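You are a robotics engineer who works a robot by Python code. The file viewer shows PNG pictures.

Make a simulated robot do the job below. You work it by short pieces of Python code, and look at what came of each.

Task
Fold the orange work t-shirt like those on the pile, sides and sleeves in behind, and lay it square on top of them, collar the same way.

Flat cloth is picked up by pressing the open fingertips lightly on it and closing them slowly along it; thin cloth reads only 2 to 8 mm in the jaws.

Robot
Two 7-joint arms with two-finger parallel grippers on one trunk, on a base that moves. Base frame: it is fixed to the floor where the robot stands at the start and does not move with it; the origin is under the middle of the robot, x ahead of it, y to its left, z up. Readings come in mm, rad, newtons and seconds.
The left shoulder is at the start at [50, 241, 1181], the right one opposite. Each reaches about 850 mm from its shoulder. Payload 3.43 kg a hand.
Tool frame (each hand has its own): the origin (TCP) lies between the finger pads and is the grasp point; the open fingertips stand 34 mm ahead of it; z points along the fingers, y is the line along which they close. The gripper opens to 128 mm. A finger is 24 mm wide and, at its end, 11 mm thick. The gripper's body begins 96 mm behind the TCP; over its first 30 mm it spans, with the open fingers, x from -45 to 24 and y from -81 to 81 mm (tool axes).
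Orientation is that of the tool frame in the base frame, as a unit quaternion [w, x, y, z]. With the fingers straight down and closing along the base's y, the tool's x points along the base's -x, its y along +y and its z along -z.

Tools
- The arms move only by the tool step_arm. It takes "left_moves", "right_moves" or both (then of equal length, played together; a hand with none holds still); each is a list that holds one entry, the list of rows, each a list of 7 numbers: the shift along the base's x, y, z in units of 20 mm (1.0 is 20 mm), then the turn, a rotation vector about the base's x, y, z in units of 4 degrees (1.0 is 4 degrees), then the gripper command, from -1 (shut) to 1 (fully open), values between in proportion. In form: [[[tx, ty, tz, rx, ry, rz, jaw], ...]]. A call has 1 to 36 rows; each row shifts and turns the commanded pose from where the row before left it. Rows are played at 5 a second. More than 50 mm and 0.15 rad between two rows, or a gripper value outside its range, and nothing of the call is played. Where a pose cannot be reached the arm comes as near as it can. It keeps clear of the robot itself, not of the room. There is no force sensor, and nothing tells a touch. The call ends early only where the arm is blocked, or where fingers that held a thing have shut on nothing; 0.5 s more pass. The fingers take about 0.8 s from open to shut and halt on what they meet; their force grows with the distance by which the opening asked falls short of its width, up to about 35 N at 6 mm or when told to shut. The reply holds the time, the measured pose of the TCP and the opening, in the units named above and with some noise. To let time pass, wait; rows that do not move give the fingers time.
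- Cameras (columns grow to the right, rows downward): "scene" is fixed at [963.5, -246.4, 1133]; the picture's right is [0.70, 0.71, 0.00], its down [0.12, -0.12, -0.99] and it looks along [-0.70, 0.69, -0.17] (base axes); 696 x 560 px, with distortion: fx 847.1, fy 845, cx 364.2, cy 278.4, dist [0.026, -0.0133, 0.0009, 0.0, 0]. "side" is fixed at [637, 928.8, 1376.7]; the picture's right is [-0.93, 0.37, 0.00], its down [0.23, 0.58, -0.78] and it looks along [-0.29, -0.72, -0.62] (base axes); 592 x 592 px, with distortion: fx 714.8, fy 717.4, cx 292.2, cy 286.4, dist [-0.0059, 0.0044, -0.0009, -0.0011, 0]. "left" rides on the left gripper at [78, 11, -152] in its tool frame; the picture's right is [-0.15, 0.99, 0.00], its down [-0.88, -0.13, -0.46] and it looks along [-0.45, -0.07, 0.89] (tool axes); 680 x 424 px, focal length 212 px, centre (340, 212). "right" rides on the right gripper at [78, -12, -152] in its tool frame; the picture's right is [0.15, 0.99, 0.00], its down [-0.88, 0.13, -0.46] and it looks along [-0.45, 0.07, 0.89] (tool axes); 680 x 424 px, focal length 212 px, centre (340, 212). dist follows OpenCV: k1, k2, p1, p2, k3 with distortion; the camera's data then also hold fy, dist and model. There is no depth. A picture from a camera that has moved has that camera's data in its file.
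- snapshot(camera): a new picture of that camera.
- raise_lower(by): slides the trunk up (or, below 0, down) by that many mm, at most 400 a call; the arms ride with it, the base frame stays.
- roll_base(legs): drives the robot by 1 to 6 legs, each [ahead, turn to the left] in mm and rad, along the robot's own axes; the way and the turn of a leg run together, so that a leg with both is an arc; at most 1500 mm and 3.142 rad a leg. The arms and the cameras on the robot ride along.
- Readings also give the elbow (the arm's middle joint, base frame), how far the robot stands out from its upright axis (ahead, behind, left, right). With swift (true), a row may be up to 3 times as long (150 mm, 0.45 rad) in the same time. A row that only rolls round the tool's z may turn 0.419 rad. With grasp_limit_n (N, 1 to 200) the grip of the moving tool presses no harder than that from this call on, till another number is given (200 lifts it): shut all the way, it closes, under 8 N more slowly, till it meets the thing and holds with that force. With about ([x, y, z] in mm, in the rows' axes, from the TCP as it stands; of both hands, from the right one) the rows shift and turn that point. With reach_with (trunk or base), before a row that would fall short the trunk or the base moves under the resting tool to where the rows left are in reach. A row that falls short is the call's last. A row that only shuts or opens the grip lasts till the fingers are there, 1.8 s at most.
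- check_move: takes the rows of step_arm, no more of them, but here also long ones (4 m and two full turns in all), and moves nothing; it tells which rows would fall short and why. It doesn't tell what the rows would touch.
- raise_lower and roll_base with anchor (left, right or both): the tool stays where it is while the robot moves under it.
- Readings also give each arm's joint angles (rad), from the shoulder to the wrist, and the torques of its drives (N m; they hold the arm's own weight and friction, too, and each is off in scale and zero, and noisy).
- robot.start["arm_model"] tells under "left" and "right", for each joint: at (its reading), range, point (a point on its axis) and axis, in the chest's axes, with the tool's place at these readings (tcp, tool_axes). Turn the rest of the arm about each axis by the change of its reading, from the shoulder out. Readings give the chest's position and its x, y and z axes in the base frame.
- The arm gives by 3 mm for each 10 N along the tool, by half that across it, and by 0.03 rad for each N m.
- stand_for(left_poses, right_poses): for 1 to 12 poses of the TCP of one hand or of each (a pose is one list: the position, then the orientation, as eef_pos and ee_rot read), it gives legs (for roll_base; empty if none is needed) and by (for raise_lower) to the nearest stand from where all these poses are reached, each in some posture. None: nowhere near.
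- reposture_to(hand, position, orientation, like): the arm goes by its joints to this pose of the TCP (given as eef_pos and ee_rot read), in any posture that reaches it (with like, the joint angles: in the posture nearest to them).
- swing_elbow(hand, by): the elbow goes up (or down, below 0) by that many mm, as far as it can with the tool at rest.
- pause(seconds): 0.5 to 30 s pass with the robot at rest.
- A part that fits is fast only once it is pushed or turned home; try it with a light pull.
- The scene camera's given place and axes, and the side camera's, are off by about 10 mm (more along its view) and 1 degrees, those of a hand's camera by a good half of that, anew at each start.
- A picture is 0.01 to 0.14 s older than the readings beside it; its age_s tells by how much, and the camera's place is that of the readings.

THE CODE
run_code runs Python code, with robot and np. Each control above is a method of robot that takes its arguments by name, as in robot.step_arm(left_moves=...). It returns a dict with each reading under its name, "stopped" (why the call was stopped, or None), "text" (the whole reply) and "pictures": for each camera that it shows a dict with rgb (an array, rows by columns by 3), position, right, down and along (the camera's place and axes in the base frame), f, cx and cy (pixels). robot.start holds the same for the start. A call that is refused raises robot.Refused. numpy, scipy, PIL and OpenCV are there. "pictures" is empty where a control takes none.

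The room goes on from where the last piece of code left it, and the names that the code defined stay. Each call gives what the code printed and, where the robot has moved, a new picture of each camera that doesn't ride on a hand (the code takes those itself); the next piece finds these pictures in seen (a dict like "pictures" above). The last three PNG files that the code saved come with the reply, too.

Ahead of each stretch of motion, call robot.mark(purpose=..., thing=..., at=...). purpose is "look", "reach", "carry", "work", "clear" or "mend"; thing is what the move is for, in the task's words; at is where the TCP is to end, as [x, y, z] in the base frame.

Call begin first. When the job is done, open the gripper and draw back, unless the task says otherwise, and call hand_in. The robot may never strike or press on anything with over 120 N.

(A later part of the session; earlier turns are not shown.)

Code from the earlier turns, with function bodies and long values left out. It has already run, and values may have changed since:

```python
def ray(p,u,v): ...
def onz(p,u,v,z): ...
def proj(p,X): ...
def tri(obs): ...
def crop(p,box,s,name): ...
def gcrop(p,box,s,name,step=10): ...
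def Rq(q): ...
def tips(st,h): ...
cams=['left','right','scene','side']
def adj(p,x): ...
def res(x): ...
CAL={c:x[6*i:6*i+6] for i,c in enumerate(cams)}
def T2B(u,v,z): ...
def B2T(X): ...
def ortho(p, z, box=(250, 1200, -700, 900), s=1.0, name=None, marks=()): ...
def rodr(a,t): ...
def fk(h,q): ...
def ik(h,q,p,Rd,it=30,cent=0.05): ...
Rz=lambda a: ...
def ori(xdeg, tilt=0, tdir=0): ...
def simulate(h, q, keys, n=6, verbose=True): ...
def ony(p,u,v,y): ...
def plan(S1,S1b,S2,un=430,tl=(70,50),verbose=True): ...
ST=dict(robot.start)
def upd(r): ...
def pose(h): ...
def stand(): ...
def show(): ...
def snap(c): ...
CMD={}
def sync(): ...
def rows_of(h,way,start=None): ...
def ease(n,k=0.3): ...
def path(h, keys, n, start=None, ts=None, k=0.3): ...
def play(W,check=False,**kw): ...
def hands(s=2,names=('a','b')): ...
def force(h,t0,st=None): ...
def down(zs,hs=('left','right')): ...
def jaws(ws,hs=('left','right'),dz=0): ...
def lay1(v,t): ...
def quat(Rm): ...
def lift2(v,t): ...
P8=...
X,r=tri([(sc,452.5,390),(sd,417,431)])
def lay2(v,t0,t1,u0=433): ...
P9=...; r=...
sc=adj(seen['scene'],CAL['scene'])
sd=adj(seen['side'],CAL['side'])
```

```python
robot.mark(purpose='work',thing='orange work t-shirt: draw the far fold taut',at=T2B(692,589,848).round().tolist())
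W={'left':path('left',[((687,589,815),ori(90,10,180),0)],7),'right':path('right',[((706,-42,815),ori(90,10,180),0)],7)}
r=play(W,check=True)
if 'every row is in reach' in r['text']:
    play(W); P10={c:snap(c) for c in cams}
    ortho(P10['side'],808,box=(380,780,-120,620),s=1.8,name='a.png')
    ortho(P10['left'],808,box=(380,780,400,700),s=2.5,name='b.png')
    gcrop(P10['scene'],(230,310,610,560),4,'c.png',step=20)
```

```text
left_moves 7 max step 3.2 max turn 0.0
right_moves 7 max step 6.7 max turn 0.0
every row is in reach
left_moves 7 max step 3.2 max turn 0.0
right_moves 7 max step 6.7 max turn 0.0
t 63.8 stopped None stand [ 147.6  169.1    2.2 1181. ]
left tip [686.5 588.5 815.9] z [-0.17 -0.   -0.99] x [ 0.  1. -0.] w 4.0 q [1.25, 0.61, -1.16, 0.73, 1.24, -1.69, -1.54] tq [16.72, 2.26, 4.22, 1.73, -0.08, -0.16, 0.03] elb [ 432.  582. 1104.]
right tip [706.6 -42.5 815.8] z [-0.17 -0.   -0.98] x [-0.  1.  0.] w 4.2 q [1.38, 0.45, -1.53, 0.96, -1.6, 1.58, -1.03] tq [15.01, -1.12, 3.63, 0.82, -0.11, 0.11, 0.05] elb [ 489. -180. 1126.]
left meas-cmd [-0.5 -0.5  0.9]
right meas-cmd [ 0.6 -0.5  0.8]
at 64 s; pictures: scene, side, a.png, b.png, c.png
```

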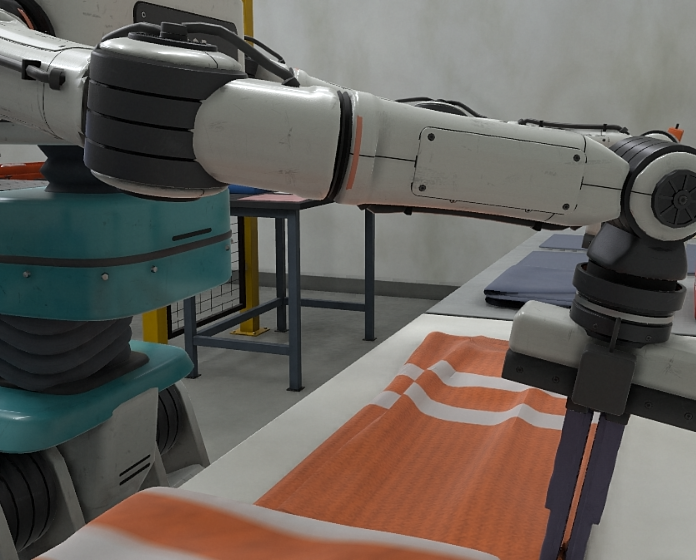

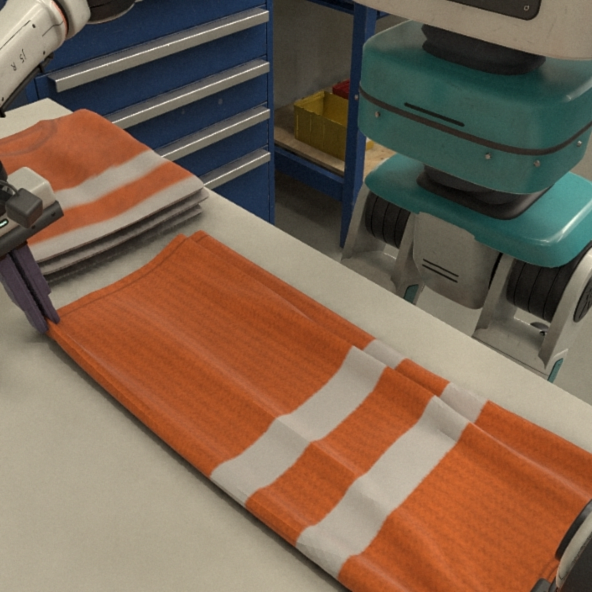

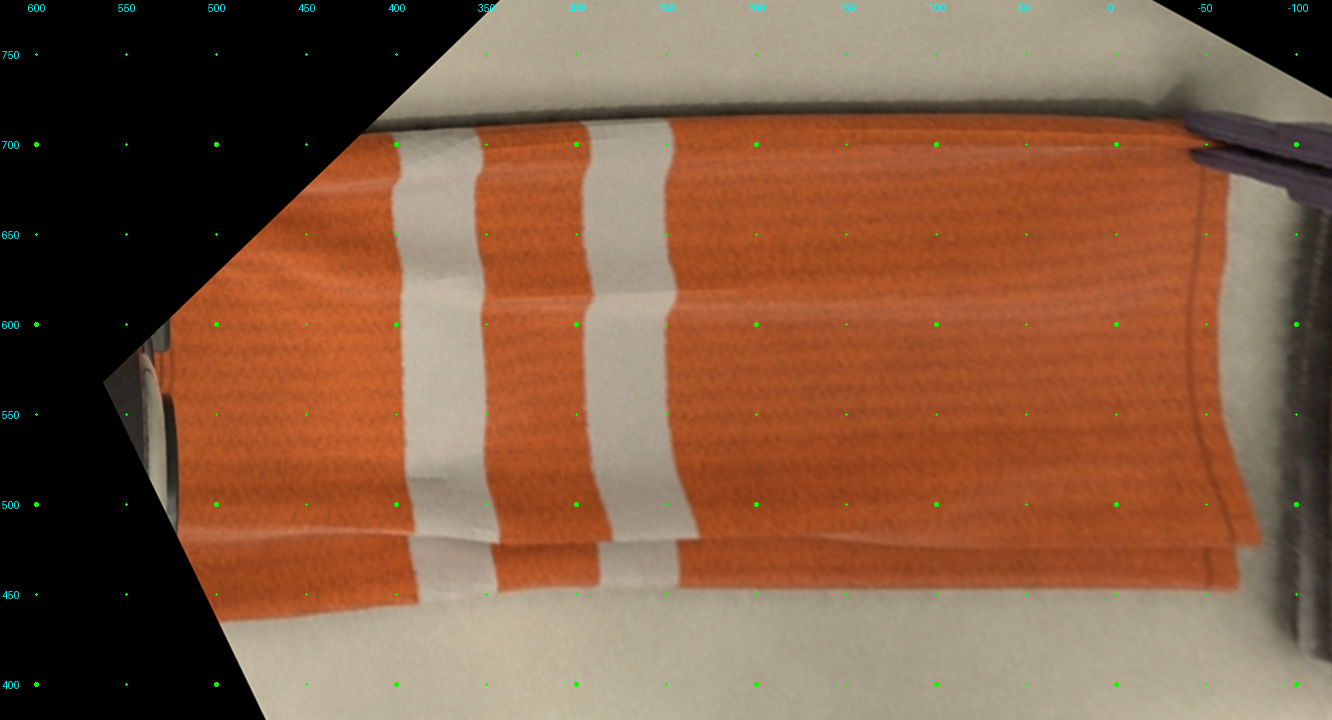

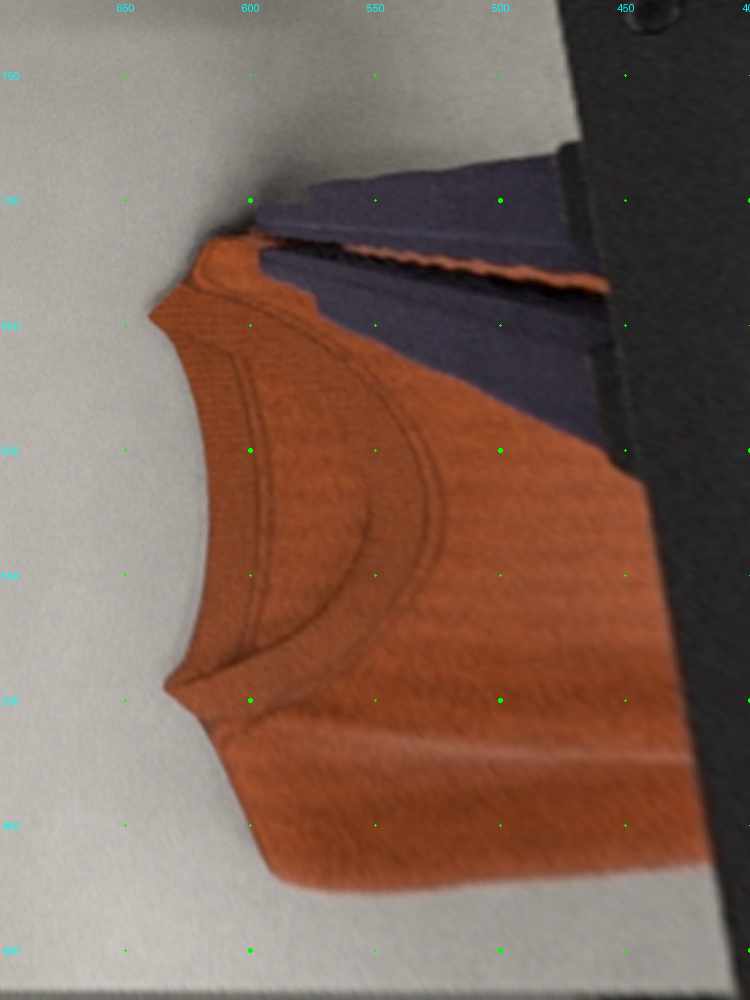

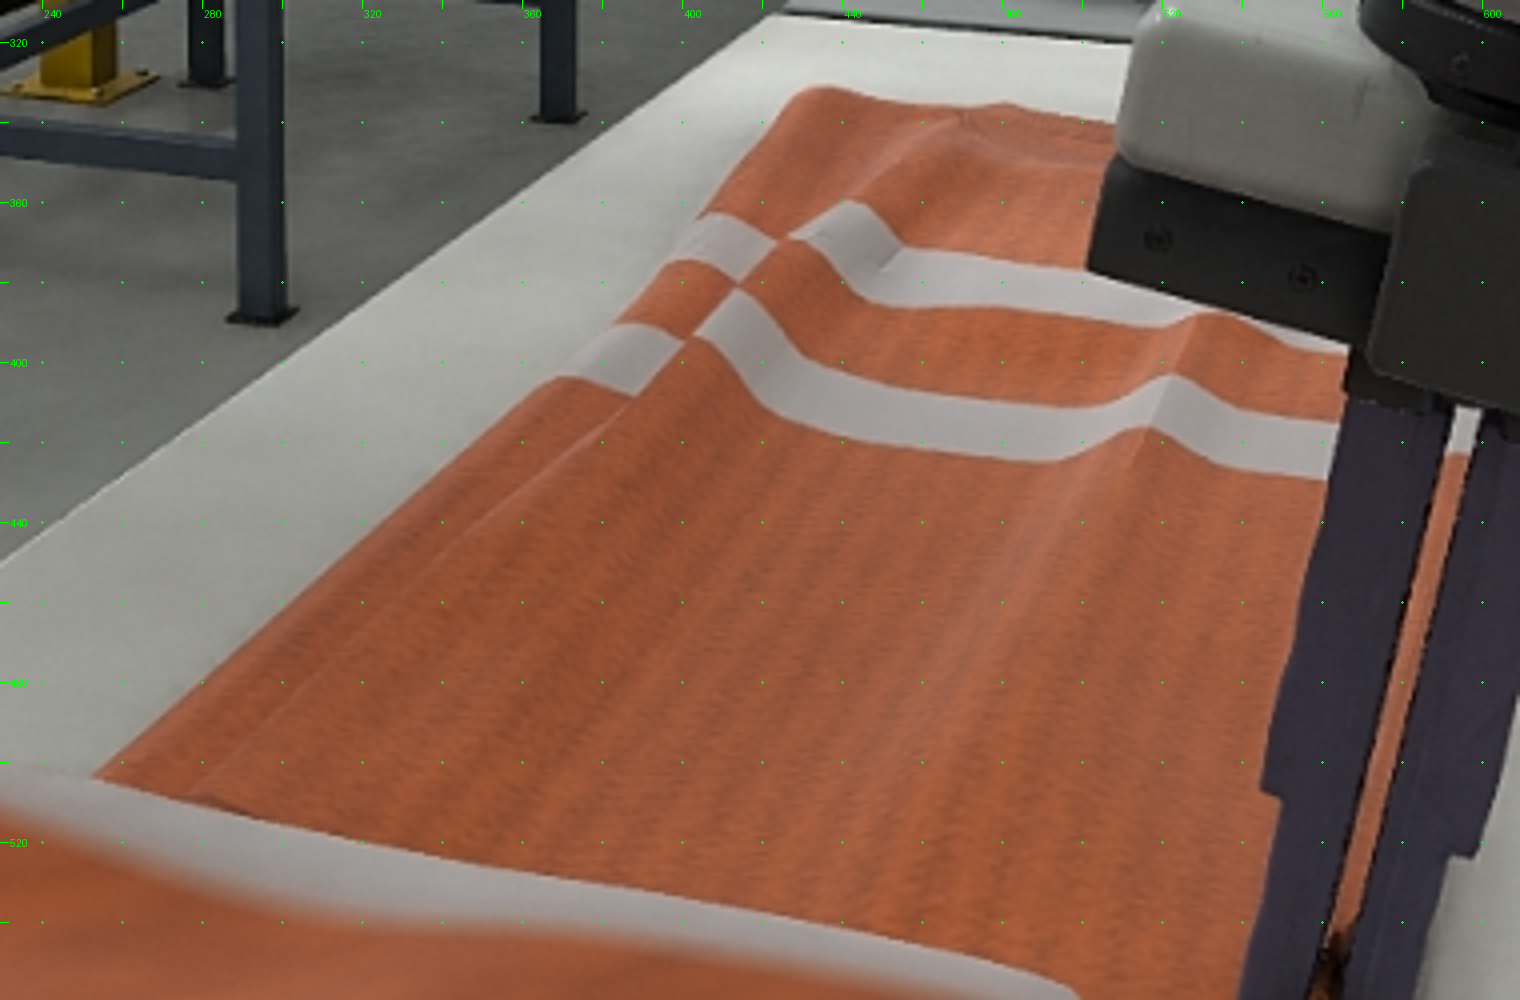

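```python
W={'left':path('left',[((704,589,816),ori(90,5,180),0)],6),'right':path('right',[((728,-42,816),ori(90,8,180),0)],6)}
r=play(W,check=True)
if 'every row is in reach' in r['text']:
    play(W); P10={c:snap(c) for c in cams}
    ortho(P10['side'],808,box=(380,780,-120,620),s=1.8,name='a.png')
    ortho(P10['left'],808,box=(380,780,400,700),s=2.5,name='b.png')
    gcrop(P10['scene'],(230,310,610,560),4,'c.png',step=20)
```

```text
left_moves 6 max step 3.0 max turn 0.019
right_moves 6 max step 4.4 max turn 0.007
every row is in reach
left_moves 6 max step 3.0 max turn 0.019
right_moves 6 max step 4.4 max turn 0.007
t 65.6 stopped None stand [ 147.6  169.1    2.2 1181. ]
left tip [704.1 588.5 816.3] z [-0.09  0.   -1.  ] x [0. 1. 0.] w 4.0 q [1.23, 0.64, -1.14, 0.78, 1.23, -1.62, -1.52] tq [17.41, 2.0, 4.12, 1.59, -0.2, -0.1, 0.06] elb [ 427.  588. 1103.]
right tip [728.3 -43.  816.6] z [-0.14  0.   -0.99] x [-0.    1.    0.01] w 4.2 q [1.38, 0.4, -1.53, 0.85, -1.61, 1.56, -1.09] tq [16.08, -0.91, 3.08, 1.26, -0.08, 0.14, 0.09] elb [ 495. -166. 1127.]
left meas-cmd [ 0.1 -0.5  0.3]
right meas-cmd [ 0.3 -1.   0.6]
at 66 s; pictures: scene, side, a.png, b.png, c.png
```

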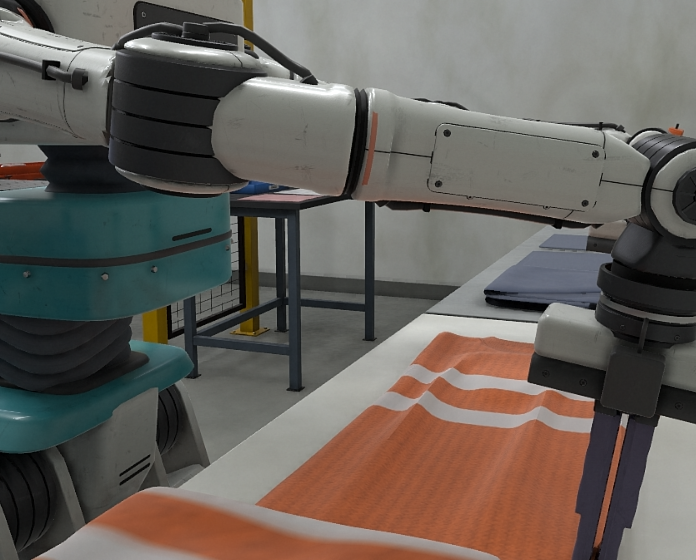

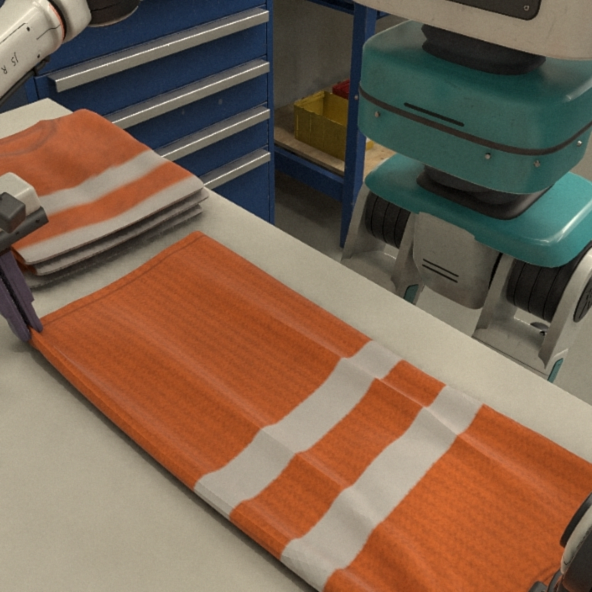

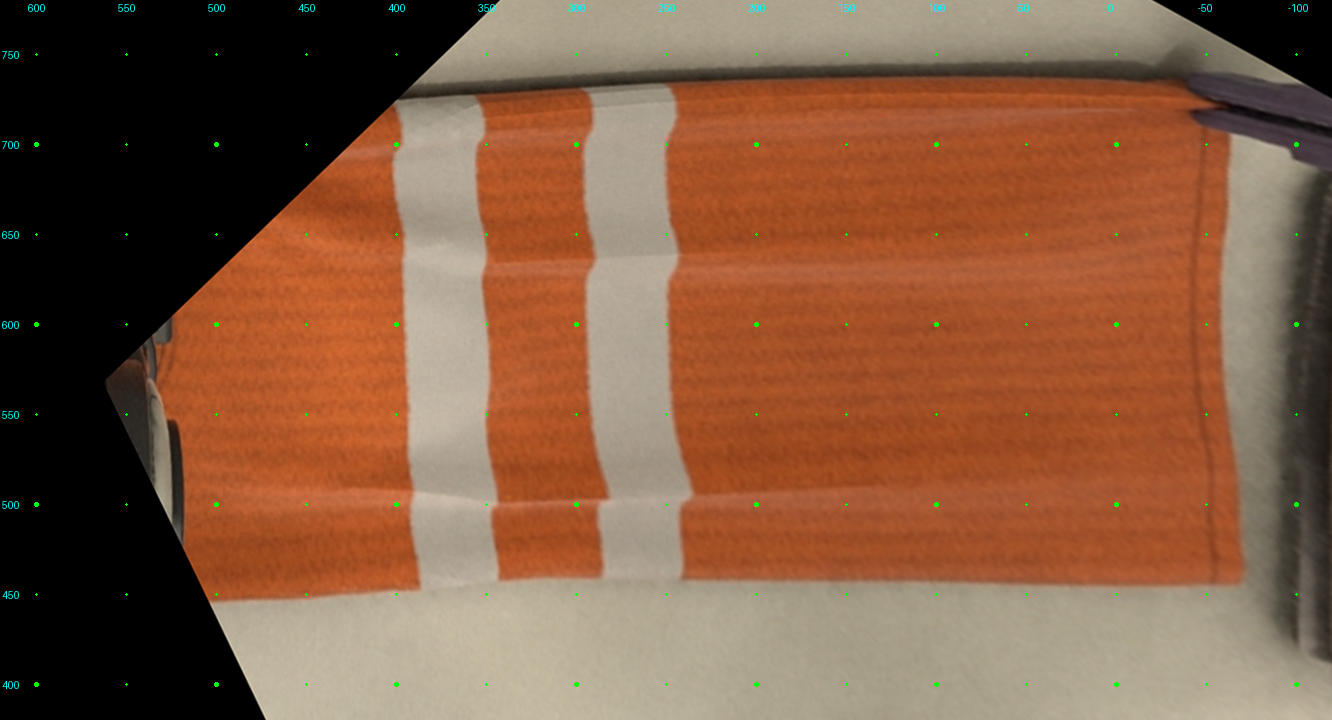

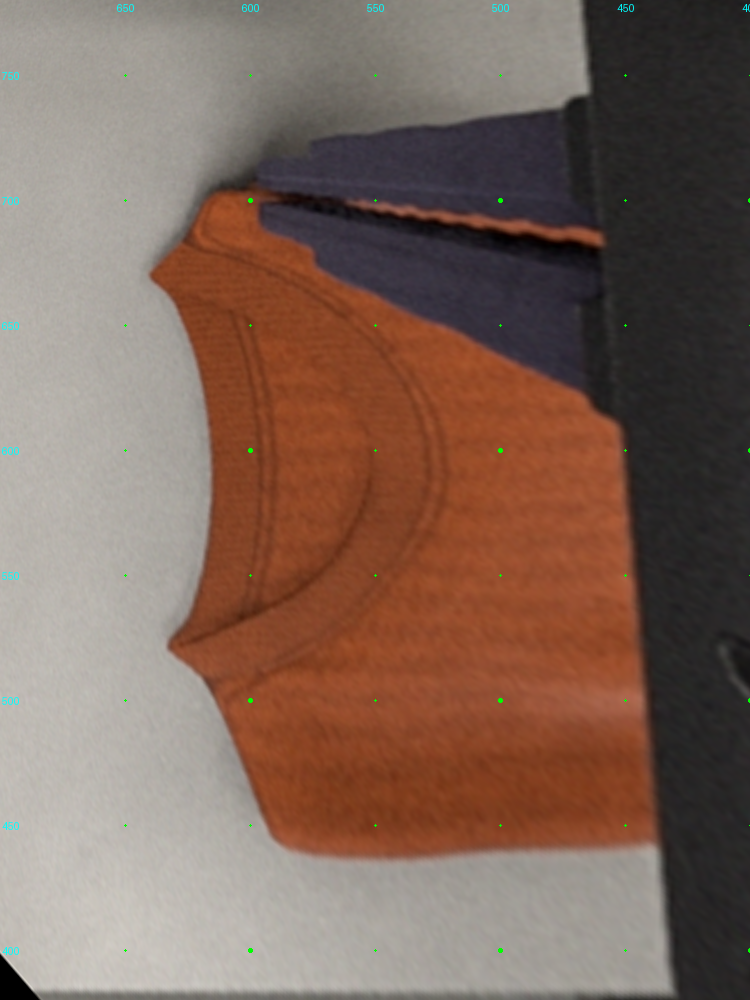

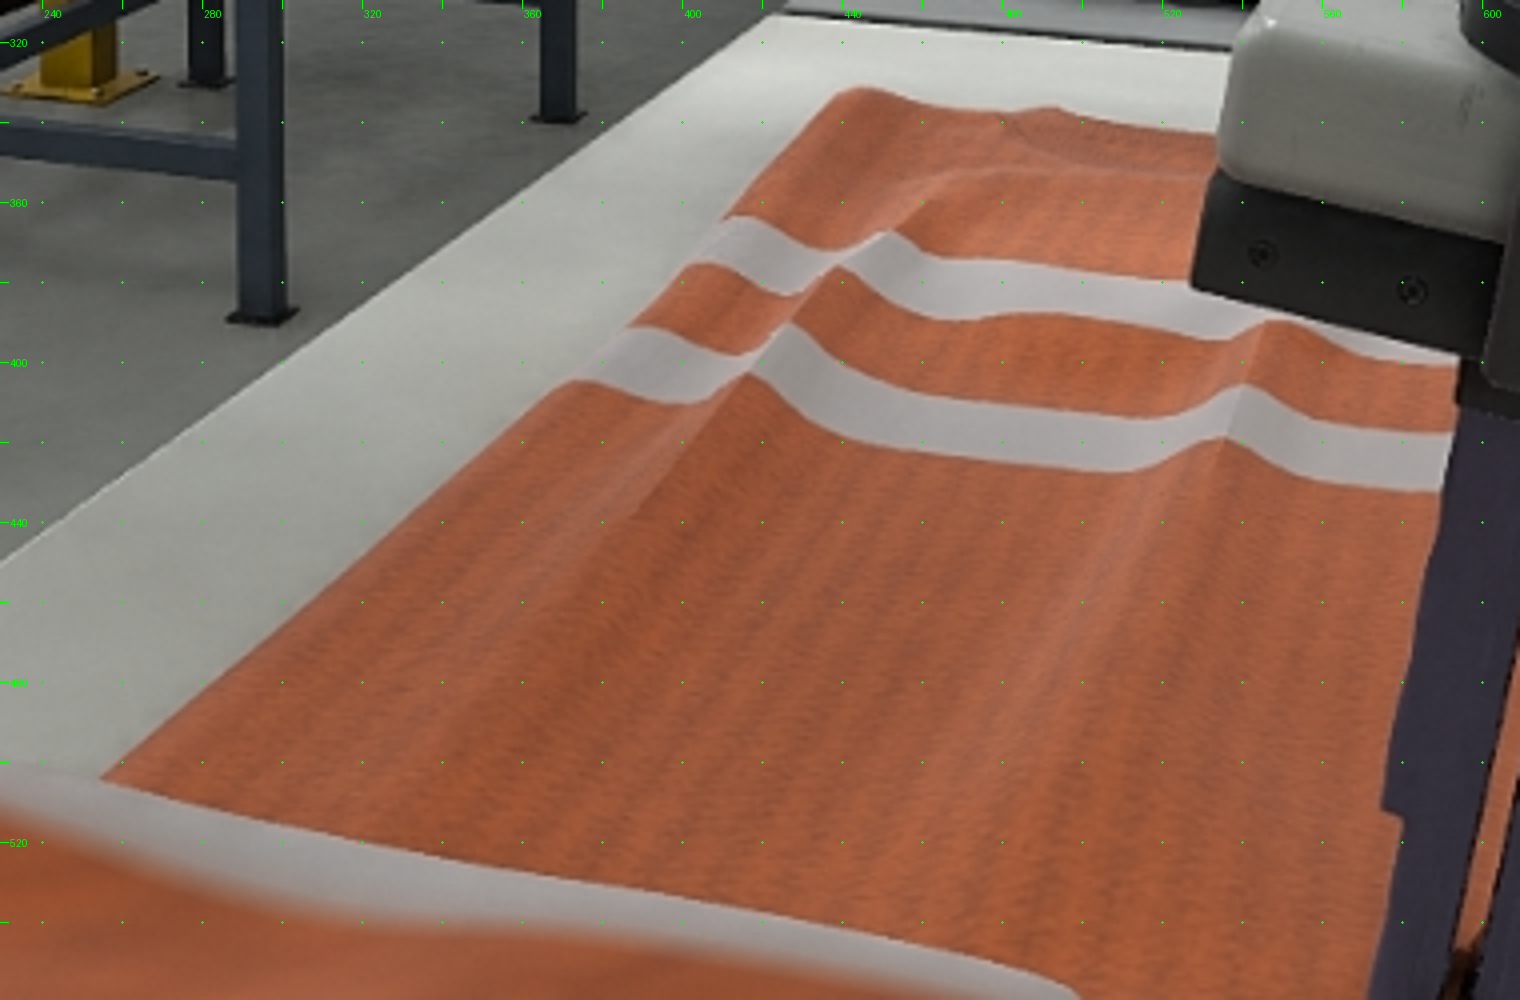

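```python
def plan3(hd1,hd2,z2,tl,tr,el,er,half=101,uc=597,verbose=True):
    S0=stand(); S1=np.array([S0[0],S0[1],hd1,1181.]); S2=np.array([S0[0],S0[1],hd2,z2]); S1u=np.array([S0[0],S0[1],hd1,z2])
    res={}
    for h,r,t,e in[('left',-half,tl,el),('right',half,tr,er)]:
        p,Rm=pose(h); u=uc+r
        k=[(p,Rm,S0),(p+[0,0,110],Rm,S0),((u,268,900),ori(180),S1),((u,268,802),ori(180),S1),((u,268,1210),ori(180,20,90),S1u)]
        d=hd2-hd1; c0=np.array([S0[0],S0[1],0]); c1=c0+Rz(d)@(np.array([uc,268,1210])-c0)
        k.append((c1+Rz(d)@[r,0,0],Rz(d)@ori(180,20,90),S2))
        for s in(1/3,2/3,1):
            a=d+(-182-d)*s; c=c1+(np.array([534,-462,1200])-c1)*s
            k.append((c+Rz(a)@[r,0,0],Rz(a)@ori(180,20+(t-20)*s,90),S2))
        k.append((np.array([540,-270,1040])+Rz(-182)@[r,0,0],Rz(-182)@ori(180,(t+e)/2,90),S2))
        k.append((np.array([545,-136,872])+Rz(-182)@[r,0,0],Rz(-182)@ori(180,e,90),S2))
        res[h]=simulate(h,ST[h+'_joint angles'],k,n=4,verbose=verbose)
    return res
_=plan3(15,-48,1200,60,45,40,35)
robot.mark(purpose='clear',thing='orange work t-shirt: let go of the far fold',at=T2B(680,520,965).round().tolist())
W={}
for h,e in(('left',(660,520,930)),('right',(700,30,930))):
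    p,Rm,w=CMD[h]
    w1=[(p+[0,0,1],Rm,20),(p+[1,0,2],Rm,36),(p+[2,0,4],Rm,44),(p+[3,0,8],Rm,48)]
    w1+=path(h,[(p+[4,0,62],ori(92),56),(e,ori(120),72)],9,start=w1[-1],ts=[0.4,1])
    W[h]=w1
r=play(W,check=True)
```

```text
left [704.0, 589.0, 816.0] err 0 [1.23, 0.65, -1.16, 0.82, 1.25, -1.62, -1.49] elb [428.0, 594.0, 1103.0] wr [728.0, 588.0, 1085.0]
left [704.0, 589.0, 926.0] err 0 [1.48, 0.7, -1.3, 0.89, 1.39, -1.78, -1.44] elb [430.0, 607.0, 1163.0] wr [728.0, 588.0, 1195.0]
left [496, 268, 900] err 0 [1.47, 0.27, -1.51, 1.88, 1.49, -1.63, 1.34] elb [409.0, 555.0, 1153.0] wr [496.0, 268.0, 1170.0]
left [496, 268, 802] err 0 [1.38, 0.26, -1.72, 1.82, 1.34, -1.42, 1.33] elb [406.0, 551.0, 1120.0] wr [496.0, 268.0, 1072.0]
left [496, 268, 1210] err 0 [2.36, -0.05, -1.63, 1.31, 2.19, -1.99, 1.08] elb [354.0, 437.0, 1418.0] wr [496.0, 176.0, 1464.0]
left [394.0, -96.0, 1210.0] err 0 [2.39, -0.05, -1.67, 1.31, 2.23, -1.96, 1.06] elb [475.0, 111.0, 1424.0] wr [312.0, -138.0, 1464.0]
left [493.0, -180.0, 1207.0] err 0 [2.35, 0.0, -1.76, 1.37, 1.81, -1.76, 0.28] elb [495.0, 115.0, 1415.0] wr [349.0, -147.0, 1432.0]
left [583.0, -308.0, 1203.0] err 0 [2.11, 0.21, -1.71, 1.39, 1.36, -1.28, -0.4] elb [570.0, 126.0, 1356.0] wr [462.0, -153.0, 1389.0]
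left [635.0, -466.0, 1200.0] err 0 [1.77, -0.17, -1.18, 0.13, 1.77, -0.89, -2.16] elb [504.0, 26.0, 1269.0] wr [643.0, -232.0, 1335.0]
left [641.0, -274.0, 1040.0] err 0 [1.46, 0.7, -1.38, 1.56, 1.4, -0.83, -1.46] elb [664.0, 231.0, 1177.0] wr [648.0, -67.0, 1213.0]
left [646.0, -140.0, 872.0] err 0 [1.17, 0.99, -1.45, 1.81, 1.25, -0.72, -1.48] elb [661.0, 330.0, 1130.0] wr [652.0, 34.0, 1079.0]
right [728.0, -43.0, 817.0] err 0 [1.39, 0.42, -1.55, 0.88, -1.59, 1.55, -1.08] elb [497.0, -168.0, 1129.0] wr [767.0, -44.0, 1084.0]
right [728.0, -43.0, 927.0] err 0 [1.62, 0.46, -1.62, 0.95, -1.44, 1.69, -1.04] elb [498.0, -178.0, 1193.0] wr [767.0, -44.0, 1194.0]
right [698, 268, 900] err 0 [1.6, 0.16, -1.67, 1.08, -1.5, 1.5, -1.96] elb [565.0, -1.0, 1189.0] wr [698.0, 268.0, 1170.0]
right [698, 268, 802] err 0 [1.44, 0.13, -1.73, 1.0, -1.58, 1.35, -1.99] elb [560.0, 9.0, 1138.0] wr [698.0, 268.0, 1072.0]
right [698, 268, 1210] err 0 [2.01, 0.28, -1.44, 0.95, -1.17, 1.71, -2.07] elb [540.0, -43.0, 1331.0] wr [698.0, 176.0, 1464.0]
right [486.0, -276.0, 1210.0] err 0 [2.04, 0.28, -1.51, 0.95, -1.1, 1.68, -2.09] elb [133.0, -274.0, 1339.0] wr [403.0, -318.0, 1464.0]
right [449.0, -377.0, 1207.0] err 0 [2.09, 0.57, -1.61, 1.27, -1.28, 1.43, -1.44] elb [48.0, -306.0, 1334.0] wr [324.0, -349.0, 1444.0]
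right [423.0, -432.0, 1203.0] err 0 [2.15, 0.6, -1.72, 1.48, -1.63, 1.42, -0.62] elb [33.0, -303.0, 1344.0] wr [324.0, -304.0, 1420.0]
right [433.0, -458.0, 1200.0] err 0 [2.13, 0.22, -1.89, 1.15, -1.79, 1.66, -0.01] elb [141.0, -258.0, 1358.0] wr [440.0, -268.0, 1391.0]
right [439.0, -266.0, 1040.0] err 0 [2.05, 0.04, -1.94, 1.62, -1.64, 1.67, 0.67] elb [194.0, -232.0, 1336.0] wr [445.0, -93.0, 1247.0]
right [444.0, -132.0, 872.0] err 0 [1.71, -0.28, -2.03, 1.55, -1.75, 1.6, 1.04] elb [273.0, -178.0, 1232.0] wr [450.0, 22.0, 1093.0]
left_moves 13 max step 28.7 max turn 0.117
right_moves 13 max step 27.2 max turn 0.117
every row is in reach
at 66 s; pictures: scene, side
```

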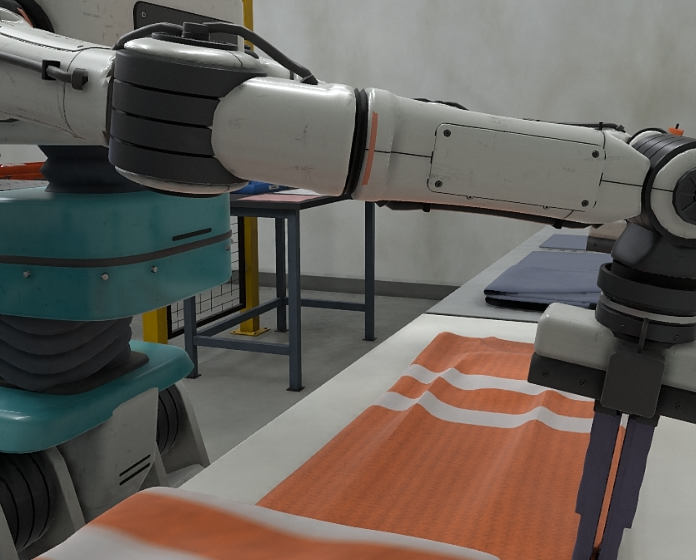

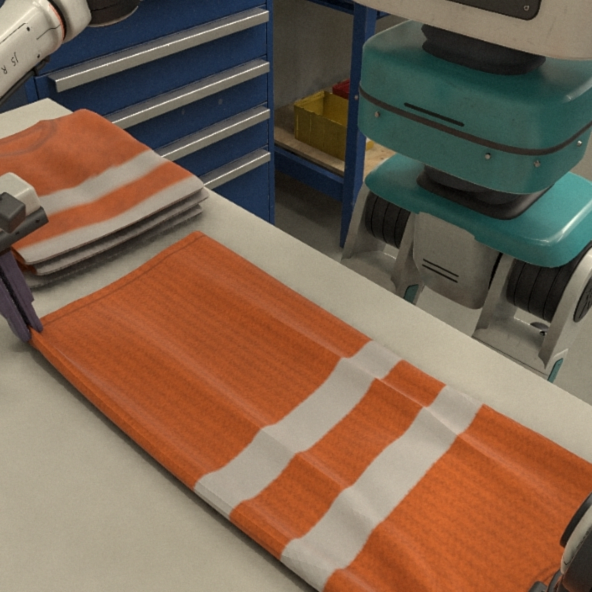

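```python
robot.mark(purpose='clear',thing='orange work t-shirt: let go of the far fold',at=T2B(570,320,965).round().tolist())
W={}
for h,e in(('left',(570,320,935)),('right',(705,60,935))):
    p,Rm,w=CMD[h]
    w1=[(p+[0,0,1],Rm,20),(p+[1,0,2],Rm,36),(p+[2,0,4],Rm,44),(p+[3,0,8],Rm,48)]
    w1+=path(h,[(p+[3,0,66],ori(92),56),(e,ori(145),80)],15,start=w1[-1],ts=[0.28,1],k=0.25)
    W[h]=w1
r=play(W,check=True)
if 'every row is in reach' in r['text']:
    play(W)
    robot.mark(purpose='reach',thing='orange work t-shirt, middle line at both edges',at=T2B(497,268,836).round().tolist())
    upd(robot.roll_base(legs=[[0,float(np.radians(13))]])); show()
    for h in W: CMD[h]=(*pose(h),80)
    P11={c:snap(c) for c in cams}
    ortho(P11['side'],810,box=(380,800,-120,620),s=1.8,name='a.png')
    ortho(P11['left'],810,box=(380,800,0,700),s=1.8,name='b.png')
    ortho(P11['right'],810,box=(380,800,-200,500),s=1.8,name='c.png')
```

```text
left_moves 19 max step 50.8 max turn 0.106
right_moves 19 max step 18.0 max turn 0.106
every row is in reach
left_moves 19 max step 50.8 max turn 0.106
right_moves 19 max step 18.0 max turn 0.106
Traceback (most recent call last):
  File "code33", line 11, in <module>
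    play(W)
    ~~~~^^^
  File "code13", line 39, in play
    r=upd(robot.step_arm(**a,**kw))
          ~~~~~~~~~~~~~~^^^^^^^^^^
Refused: row 16 steps farther than a row can; nothing moved
at 66 s; pictures: scene, side
```

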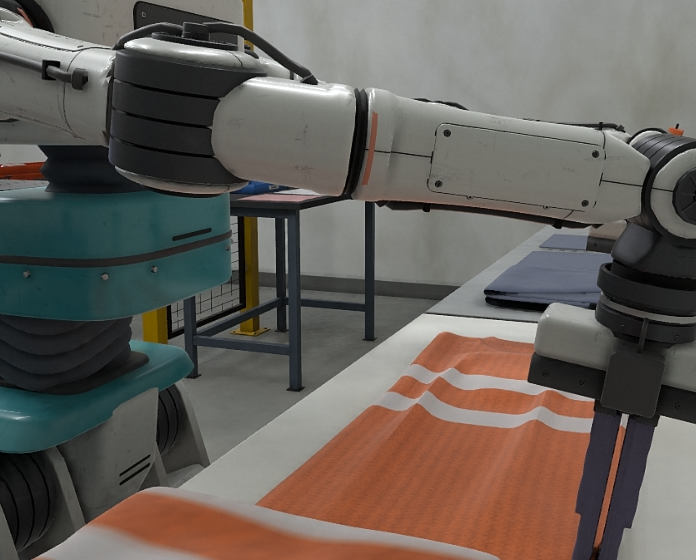

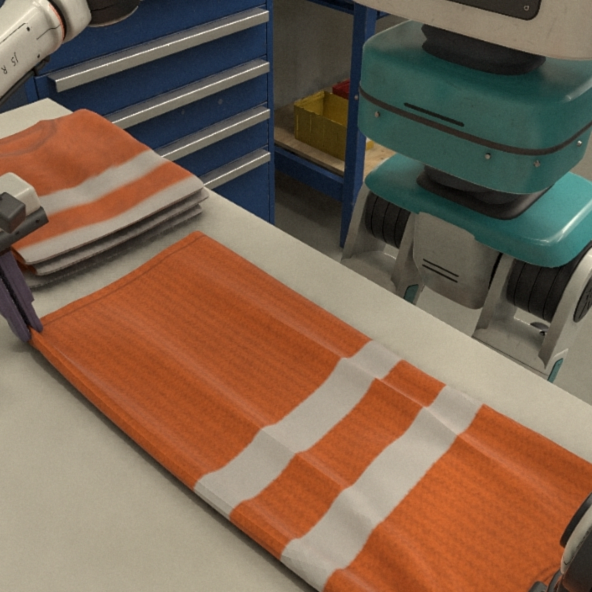

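```python
W={}
for h,e in(('left',(570,320,935)),('right',(705,60,935))):
    p,Rm,w=CMD[h]
    w1=[(p+[0,0,1],Rm,20),(p+[1,0,2],Rm,36),(p+[2,0,4],Rm,44),(p+[3,0,8],Rm,48)]
    w1+=path(h,[(p+[3,0,66],ori(92),56),(e,ori(145),80)],17,start=w1[-1],ts=[0.22,1],k=0.25)
    W[h]=w1
r=play(W,check=True)
if 'every row is in reach' in r['text']:
    play(W)
    robot.mark(purpose='reach',thing='orange work t-shirt, middle line at both edges',at=T2B(497,268,836).round().tolist())
    upd(robot.roll_base(legs=[[0,float(np.radians(13))]])); show()
    for h in W: CMD[h]=(*pose(h),80)
    P11={c:snap(c) for c in cams}
    ortho(P11['side'],810,box=(380,800,-120,620),s=1.8,name='a.png')
    ortho(P11['left'],810,box=(380,800,0,700),s=1.8,name='b.png')
    ortho(P11['right'],810,box=(380,800,-200,500),s=1.8,name='c.png')
```

```text
left_moves 21 max step 41.6 max turn 0.086
right_moves 21 max step 17.9 max turn 0.086
every row is in reach
left_moves 21 max step 41.6 max turn 0.086
right_moves 21 max step 17.9 max turn 0.086
t 70.5 stopped None stand [ 147.6  169.1    2.2 1180.7]
left tip [569.7 319.6 935.1] z [ 0.01  0.01 -1.  ] x [-0.81  0.58 -0.  ] w 78.5 q [1.44, 0.63, -1.33, 1.87, 1.51, -1.76, 0.57] tq [13.11, 0.38, 6.73, 0.19, 0.03, 0.06, -0.04] elb [ 440.  585. 1151.]
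right tip [705.1  59.1 936.2] z [-0.  0. -1.] x [-0.82  0.57  0.  ] w 78.5 q [1.57, 0.39, -1.48, 1.24, -1.6, 1.65, -1.65] tq [14.58, -2.78, 4.85, 0.06, 0.05, 0.11, -0.01] elb [ 501. -161. 1182.]
left meas-cmd [-0.3 -0.4  0.1]
right meas-cmd [ 0.1 -0.9  1.2]
t 71.8 stopped None stand [ 143.6  169.5   15.2 1180.8]
left tip [524.8 409.7 935. ] z [ 0.01  0.01 -1.  ] x [-0.93  0.38 -0.  ] w 78.5 q [1.44, 0.62, -1.33, 1.87, 1.51, -1.76, 0.58] tq [14.01, -0.3, 6.23, 0.08, -0.02, -0.09, 0.06] elb [ 340.  640. 1151.]
right tip [714.9 186.2 936. ] z [ 0.  0. -1.] x [-0.93  0.37 -0.  ] w 78.5 q [1.57, 0.39, -1.48, 1.25, -1.6, 1.65, -1.64] tq [14.52, -1.93, 4.67, 0.72, 0.07, 0.06, 0.07] elb [ 565.  -73. 1182.]
at 72 s; pictures: scene, side, a.png, b.png, c.png
```

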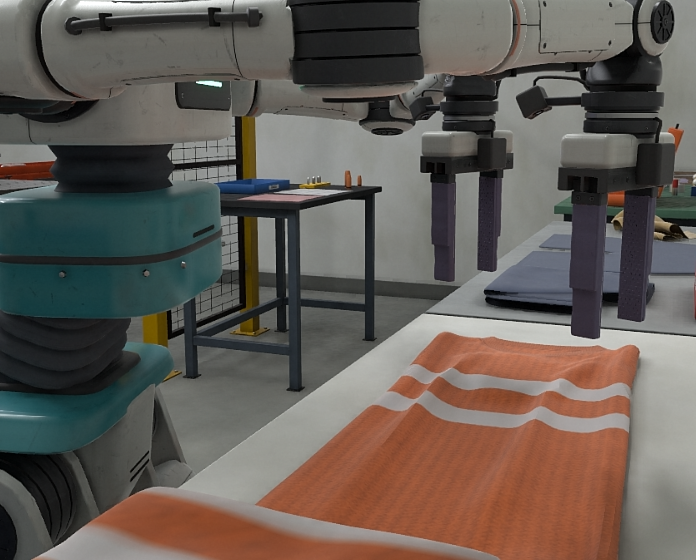

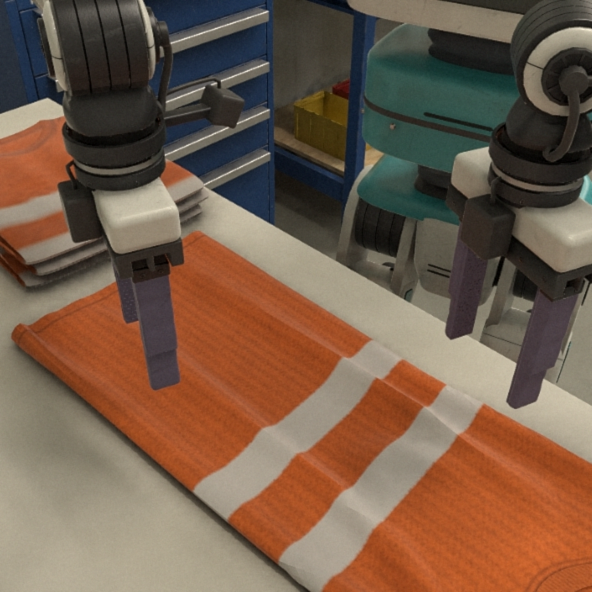

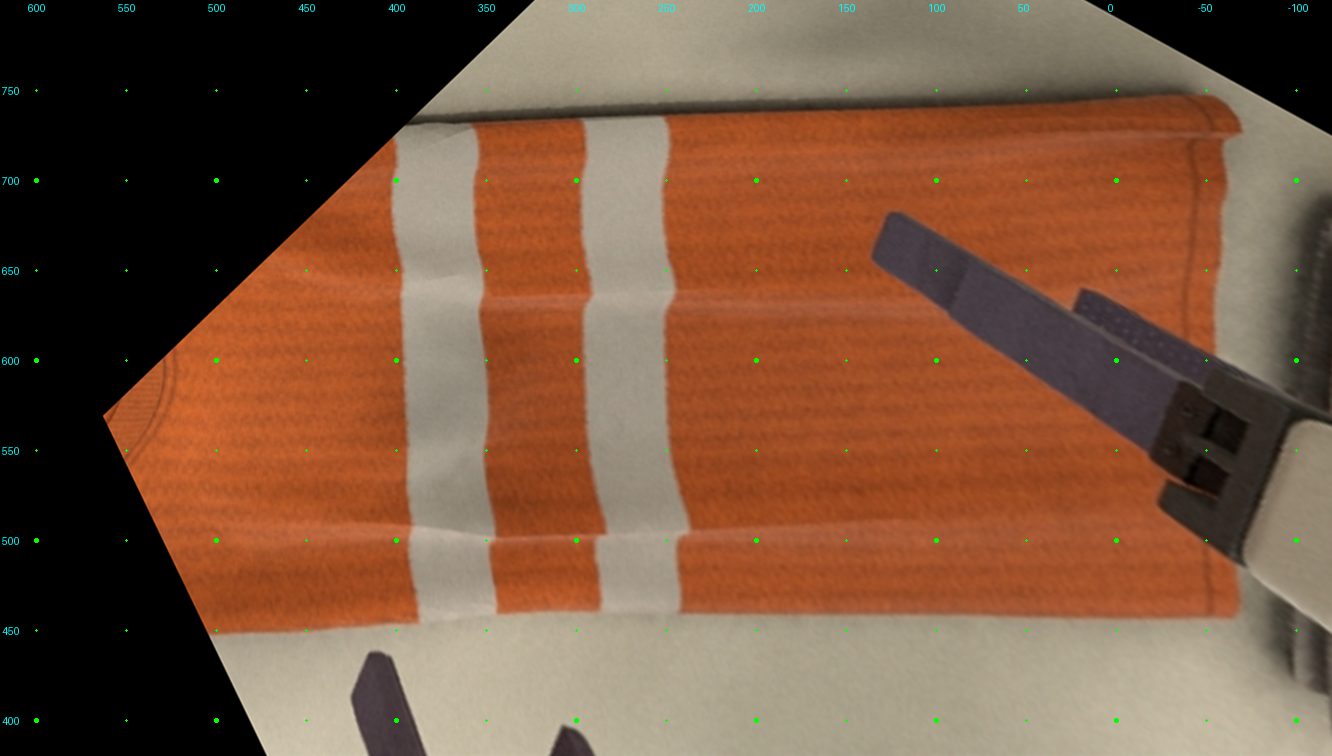

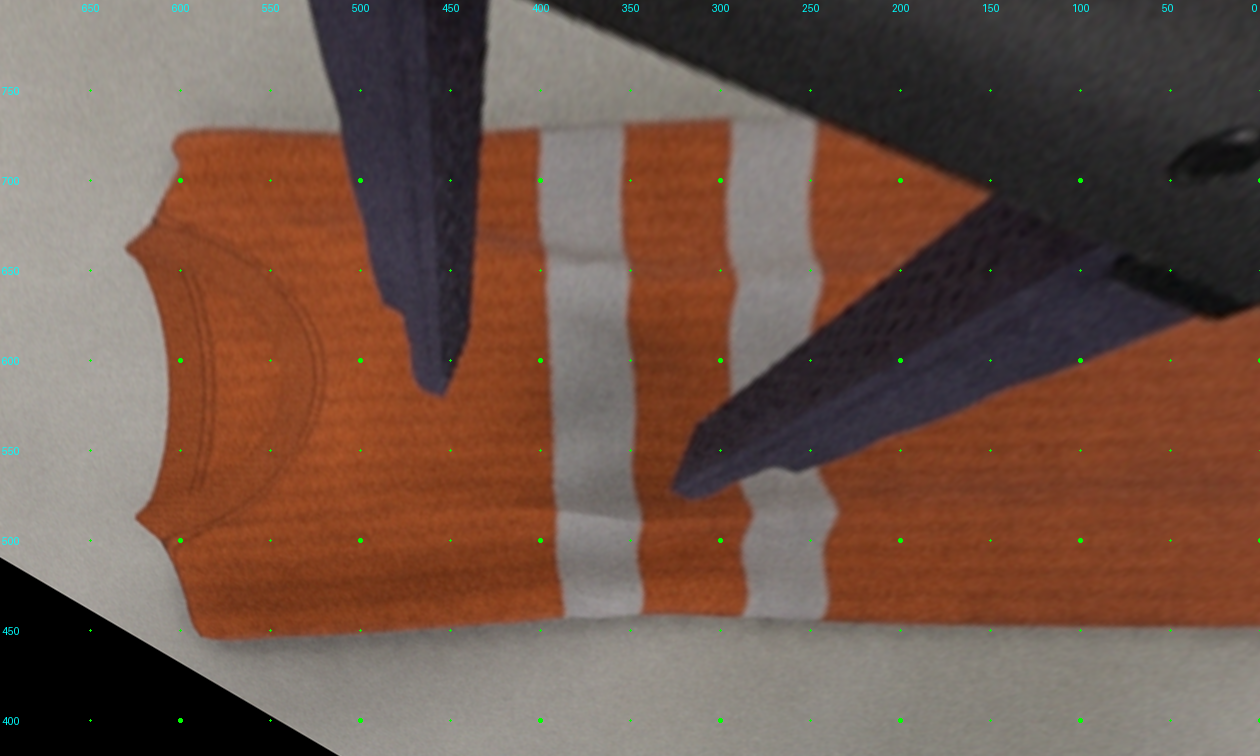

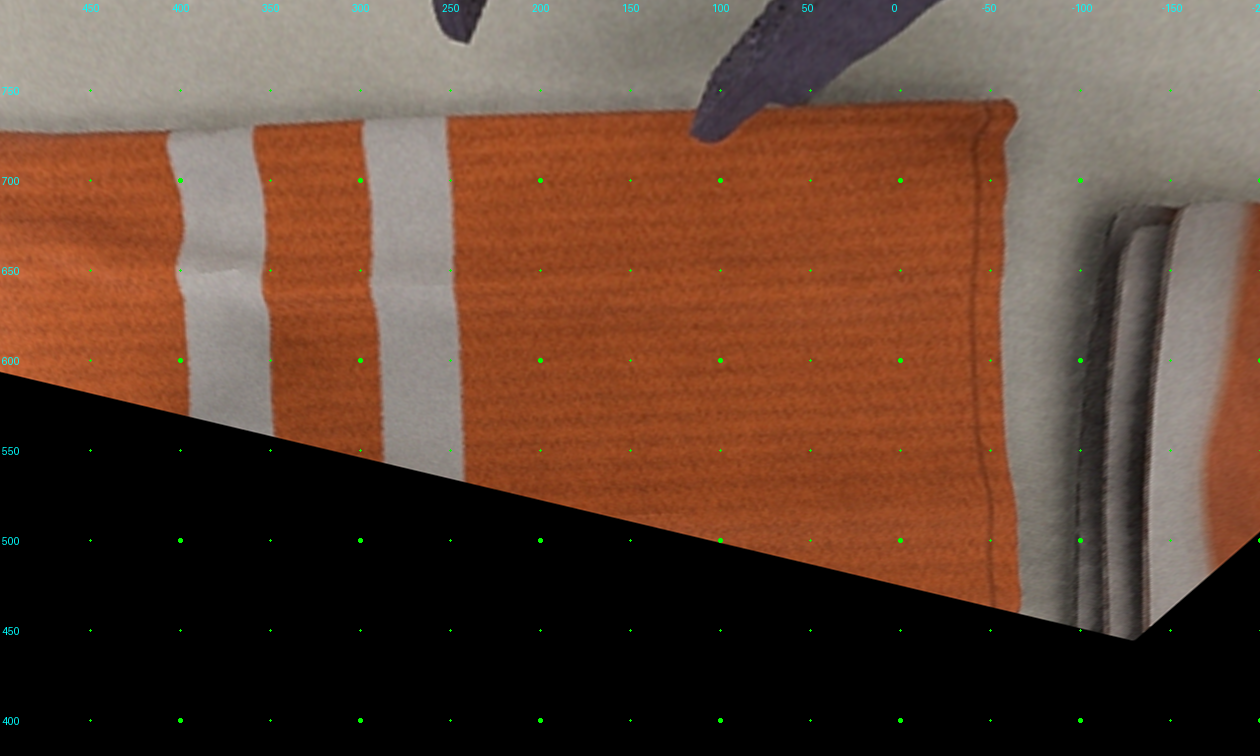

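```python
G={'left':np.array([489,264.]),'right':np.array([703,271.])}
W={}
for h in G:
    g=G[h]
    w1=path(h,[((*g,865),ori(181.5),78),((*g,818),ori(181.5),78)],11,ts=[0.72,1])
    w1+=[(np.array([*g,z]),ori(181.5),78) for z in(811,806,802.5,800.5)]
    W[h]=w1
r=play(W,check=True)
if 'every row is in reach' in r['text']:
    play(W); P12=hands()
```

```text
left_moves 15 max step 33.4 max turn 0.068
right_moves 15 max step 21.1 max turn 0.067
every row is in reach
left_moves 15 max step 33.4 max turn 0.068
right_moves 15 max step 21.1 max turn 0.067
t 75.1 stopped None stand [ 143.6  169.5   15.2 1181.6]
left tip [489.2 264.2 803.9] z [ 0. -0. -1.] x [-1.   -0.03 -0.  ] w 78.5 q [1.21, 0.27, -1.55, 1.83, 1.22, -1.59, 1.32] tq [8.89, -1.3, 3.59, 0.75, -0.18, 0.47, -0.01] elb [ 388.  548. 1075.]
right tip [703.3 271.7 804.2] z [ 0.01 -0.   -1.  ] x [-1.   -0.02 -0.01] w 78.5 q [1.37, 0.1, -1.59, 0.92, -1.71, 1.42, -2.06] tq [12.68, -3.58, 2.6, 1.06, 0.17, 0.13, 0.04] elb [ 552.   16. 1120.]
left meas-cmd [0.2 0.2 3.4]
right meas-cmd [0.3 0.7 3.7]
at 75 s; pictures: scene, side, a.png, b.png
```

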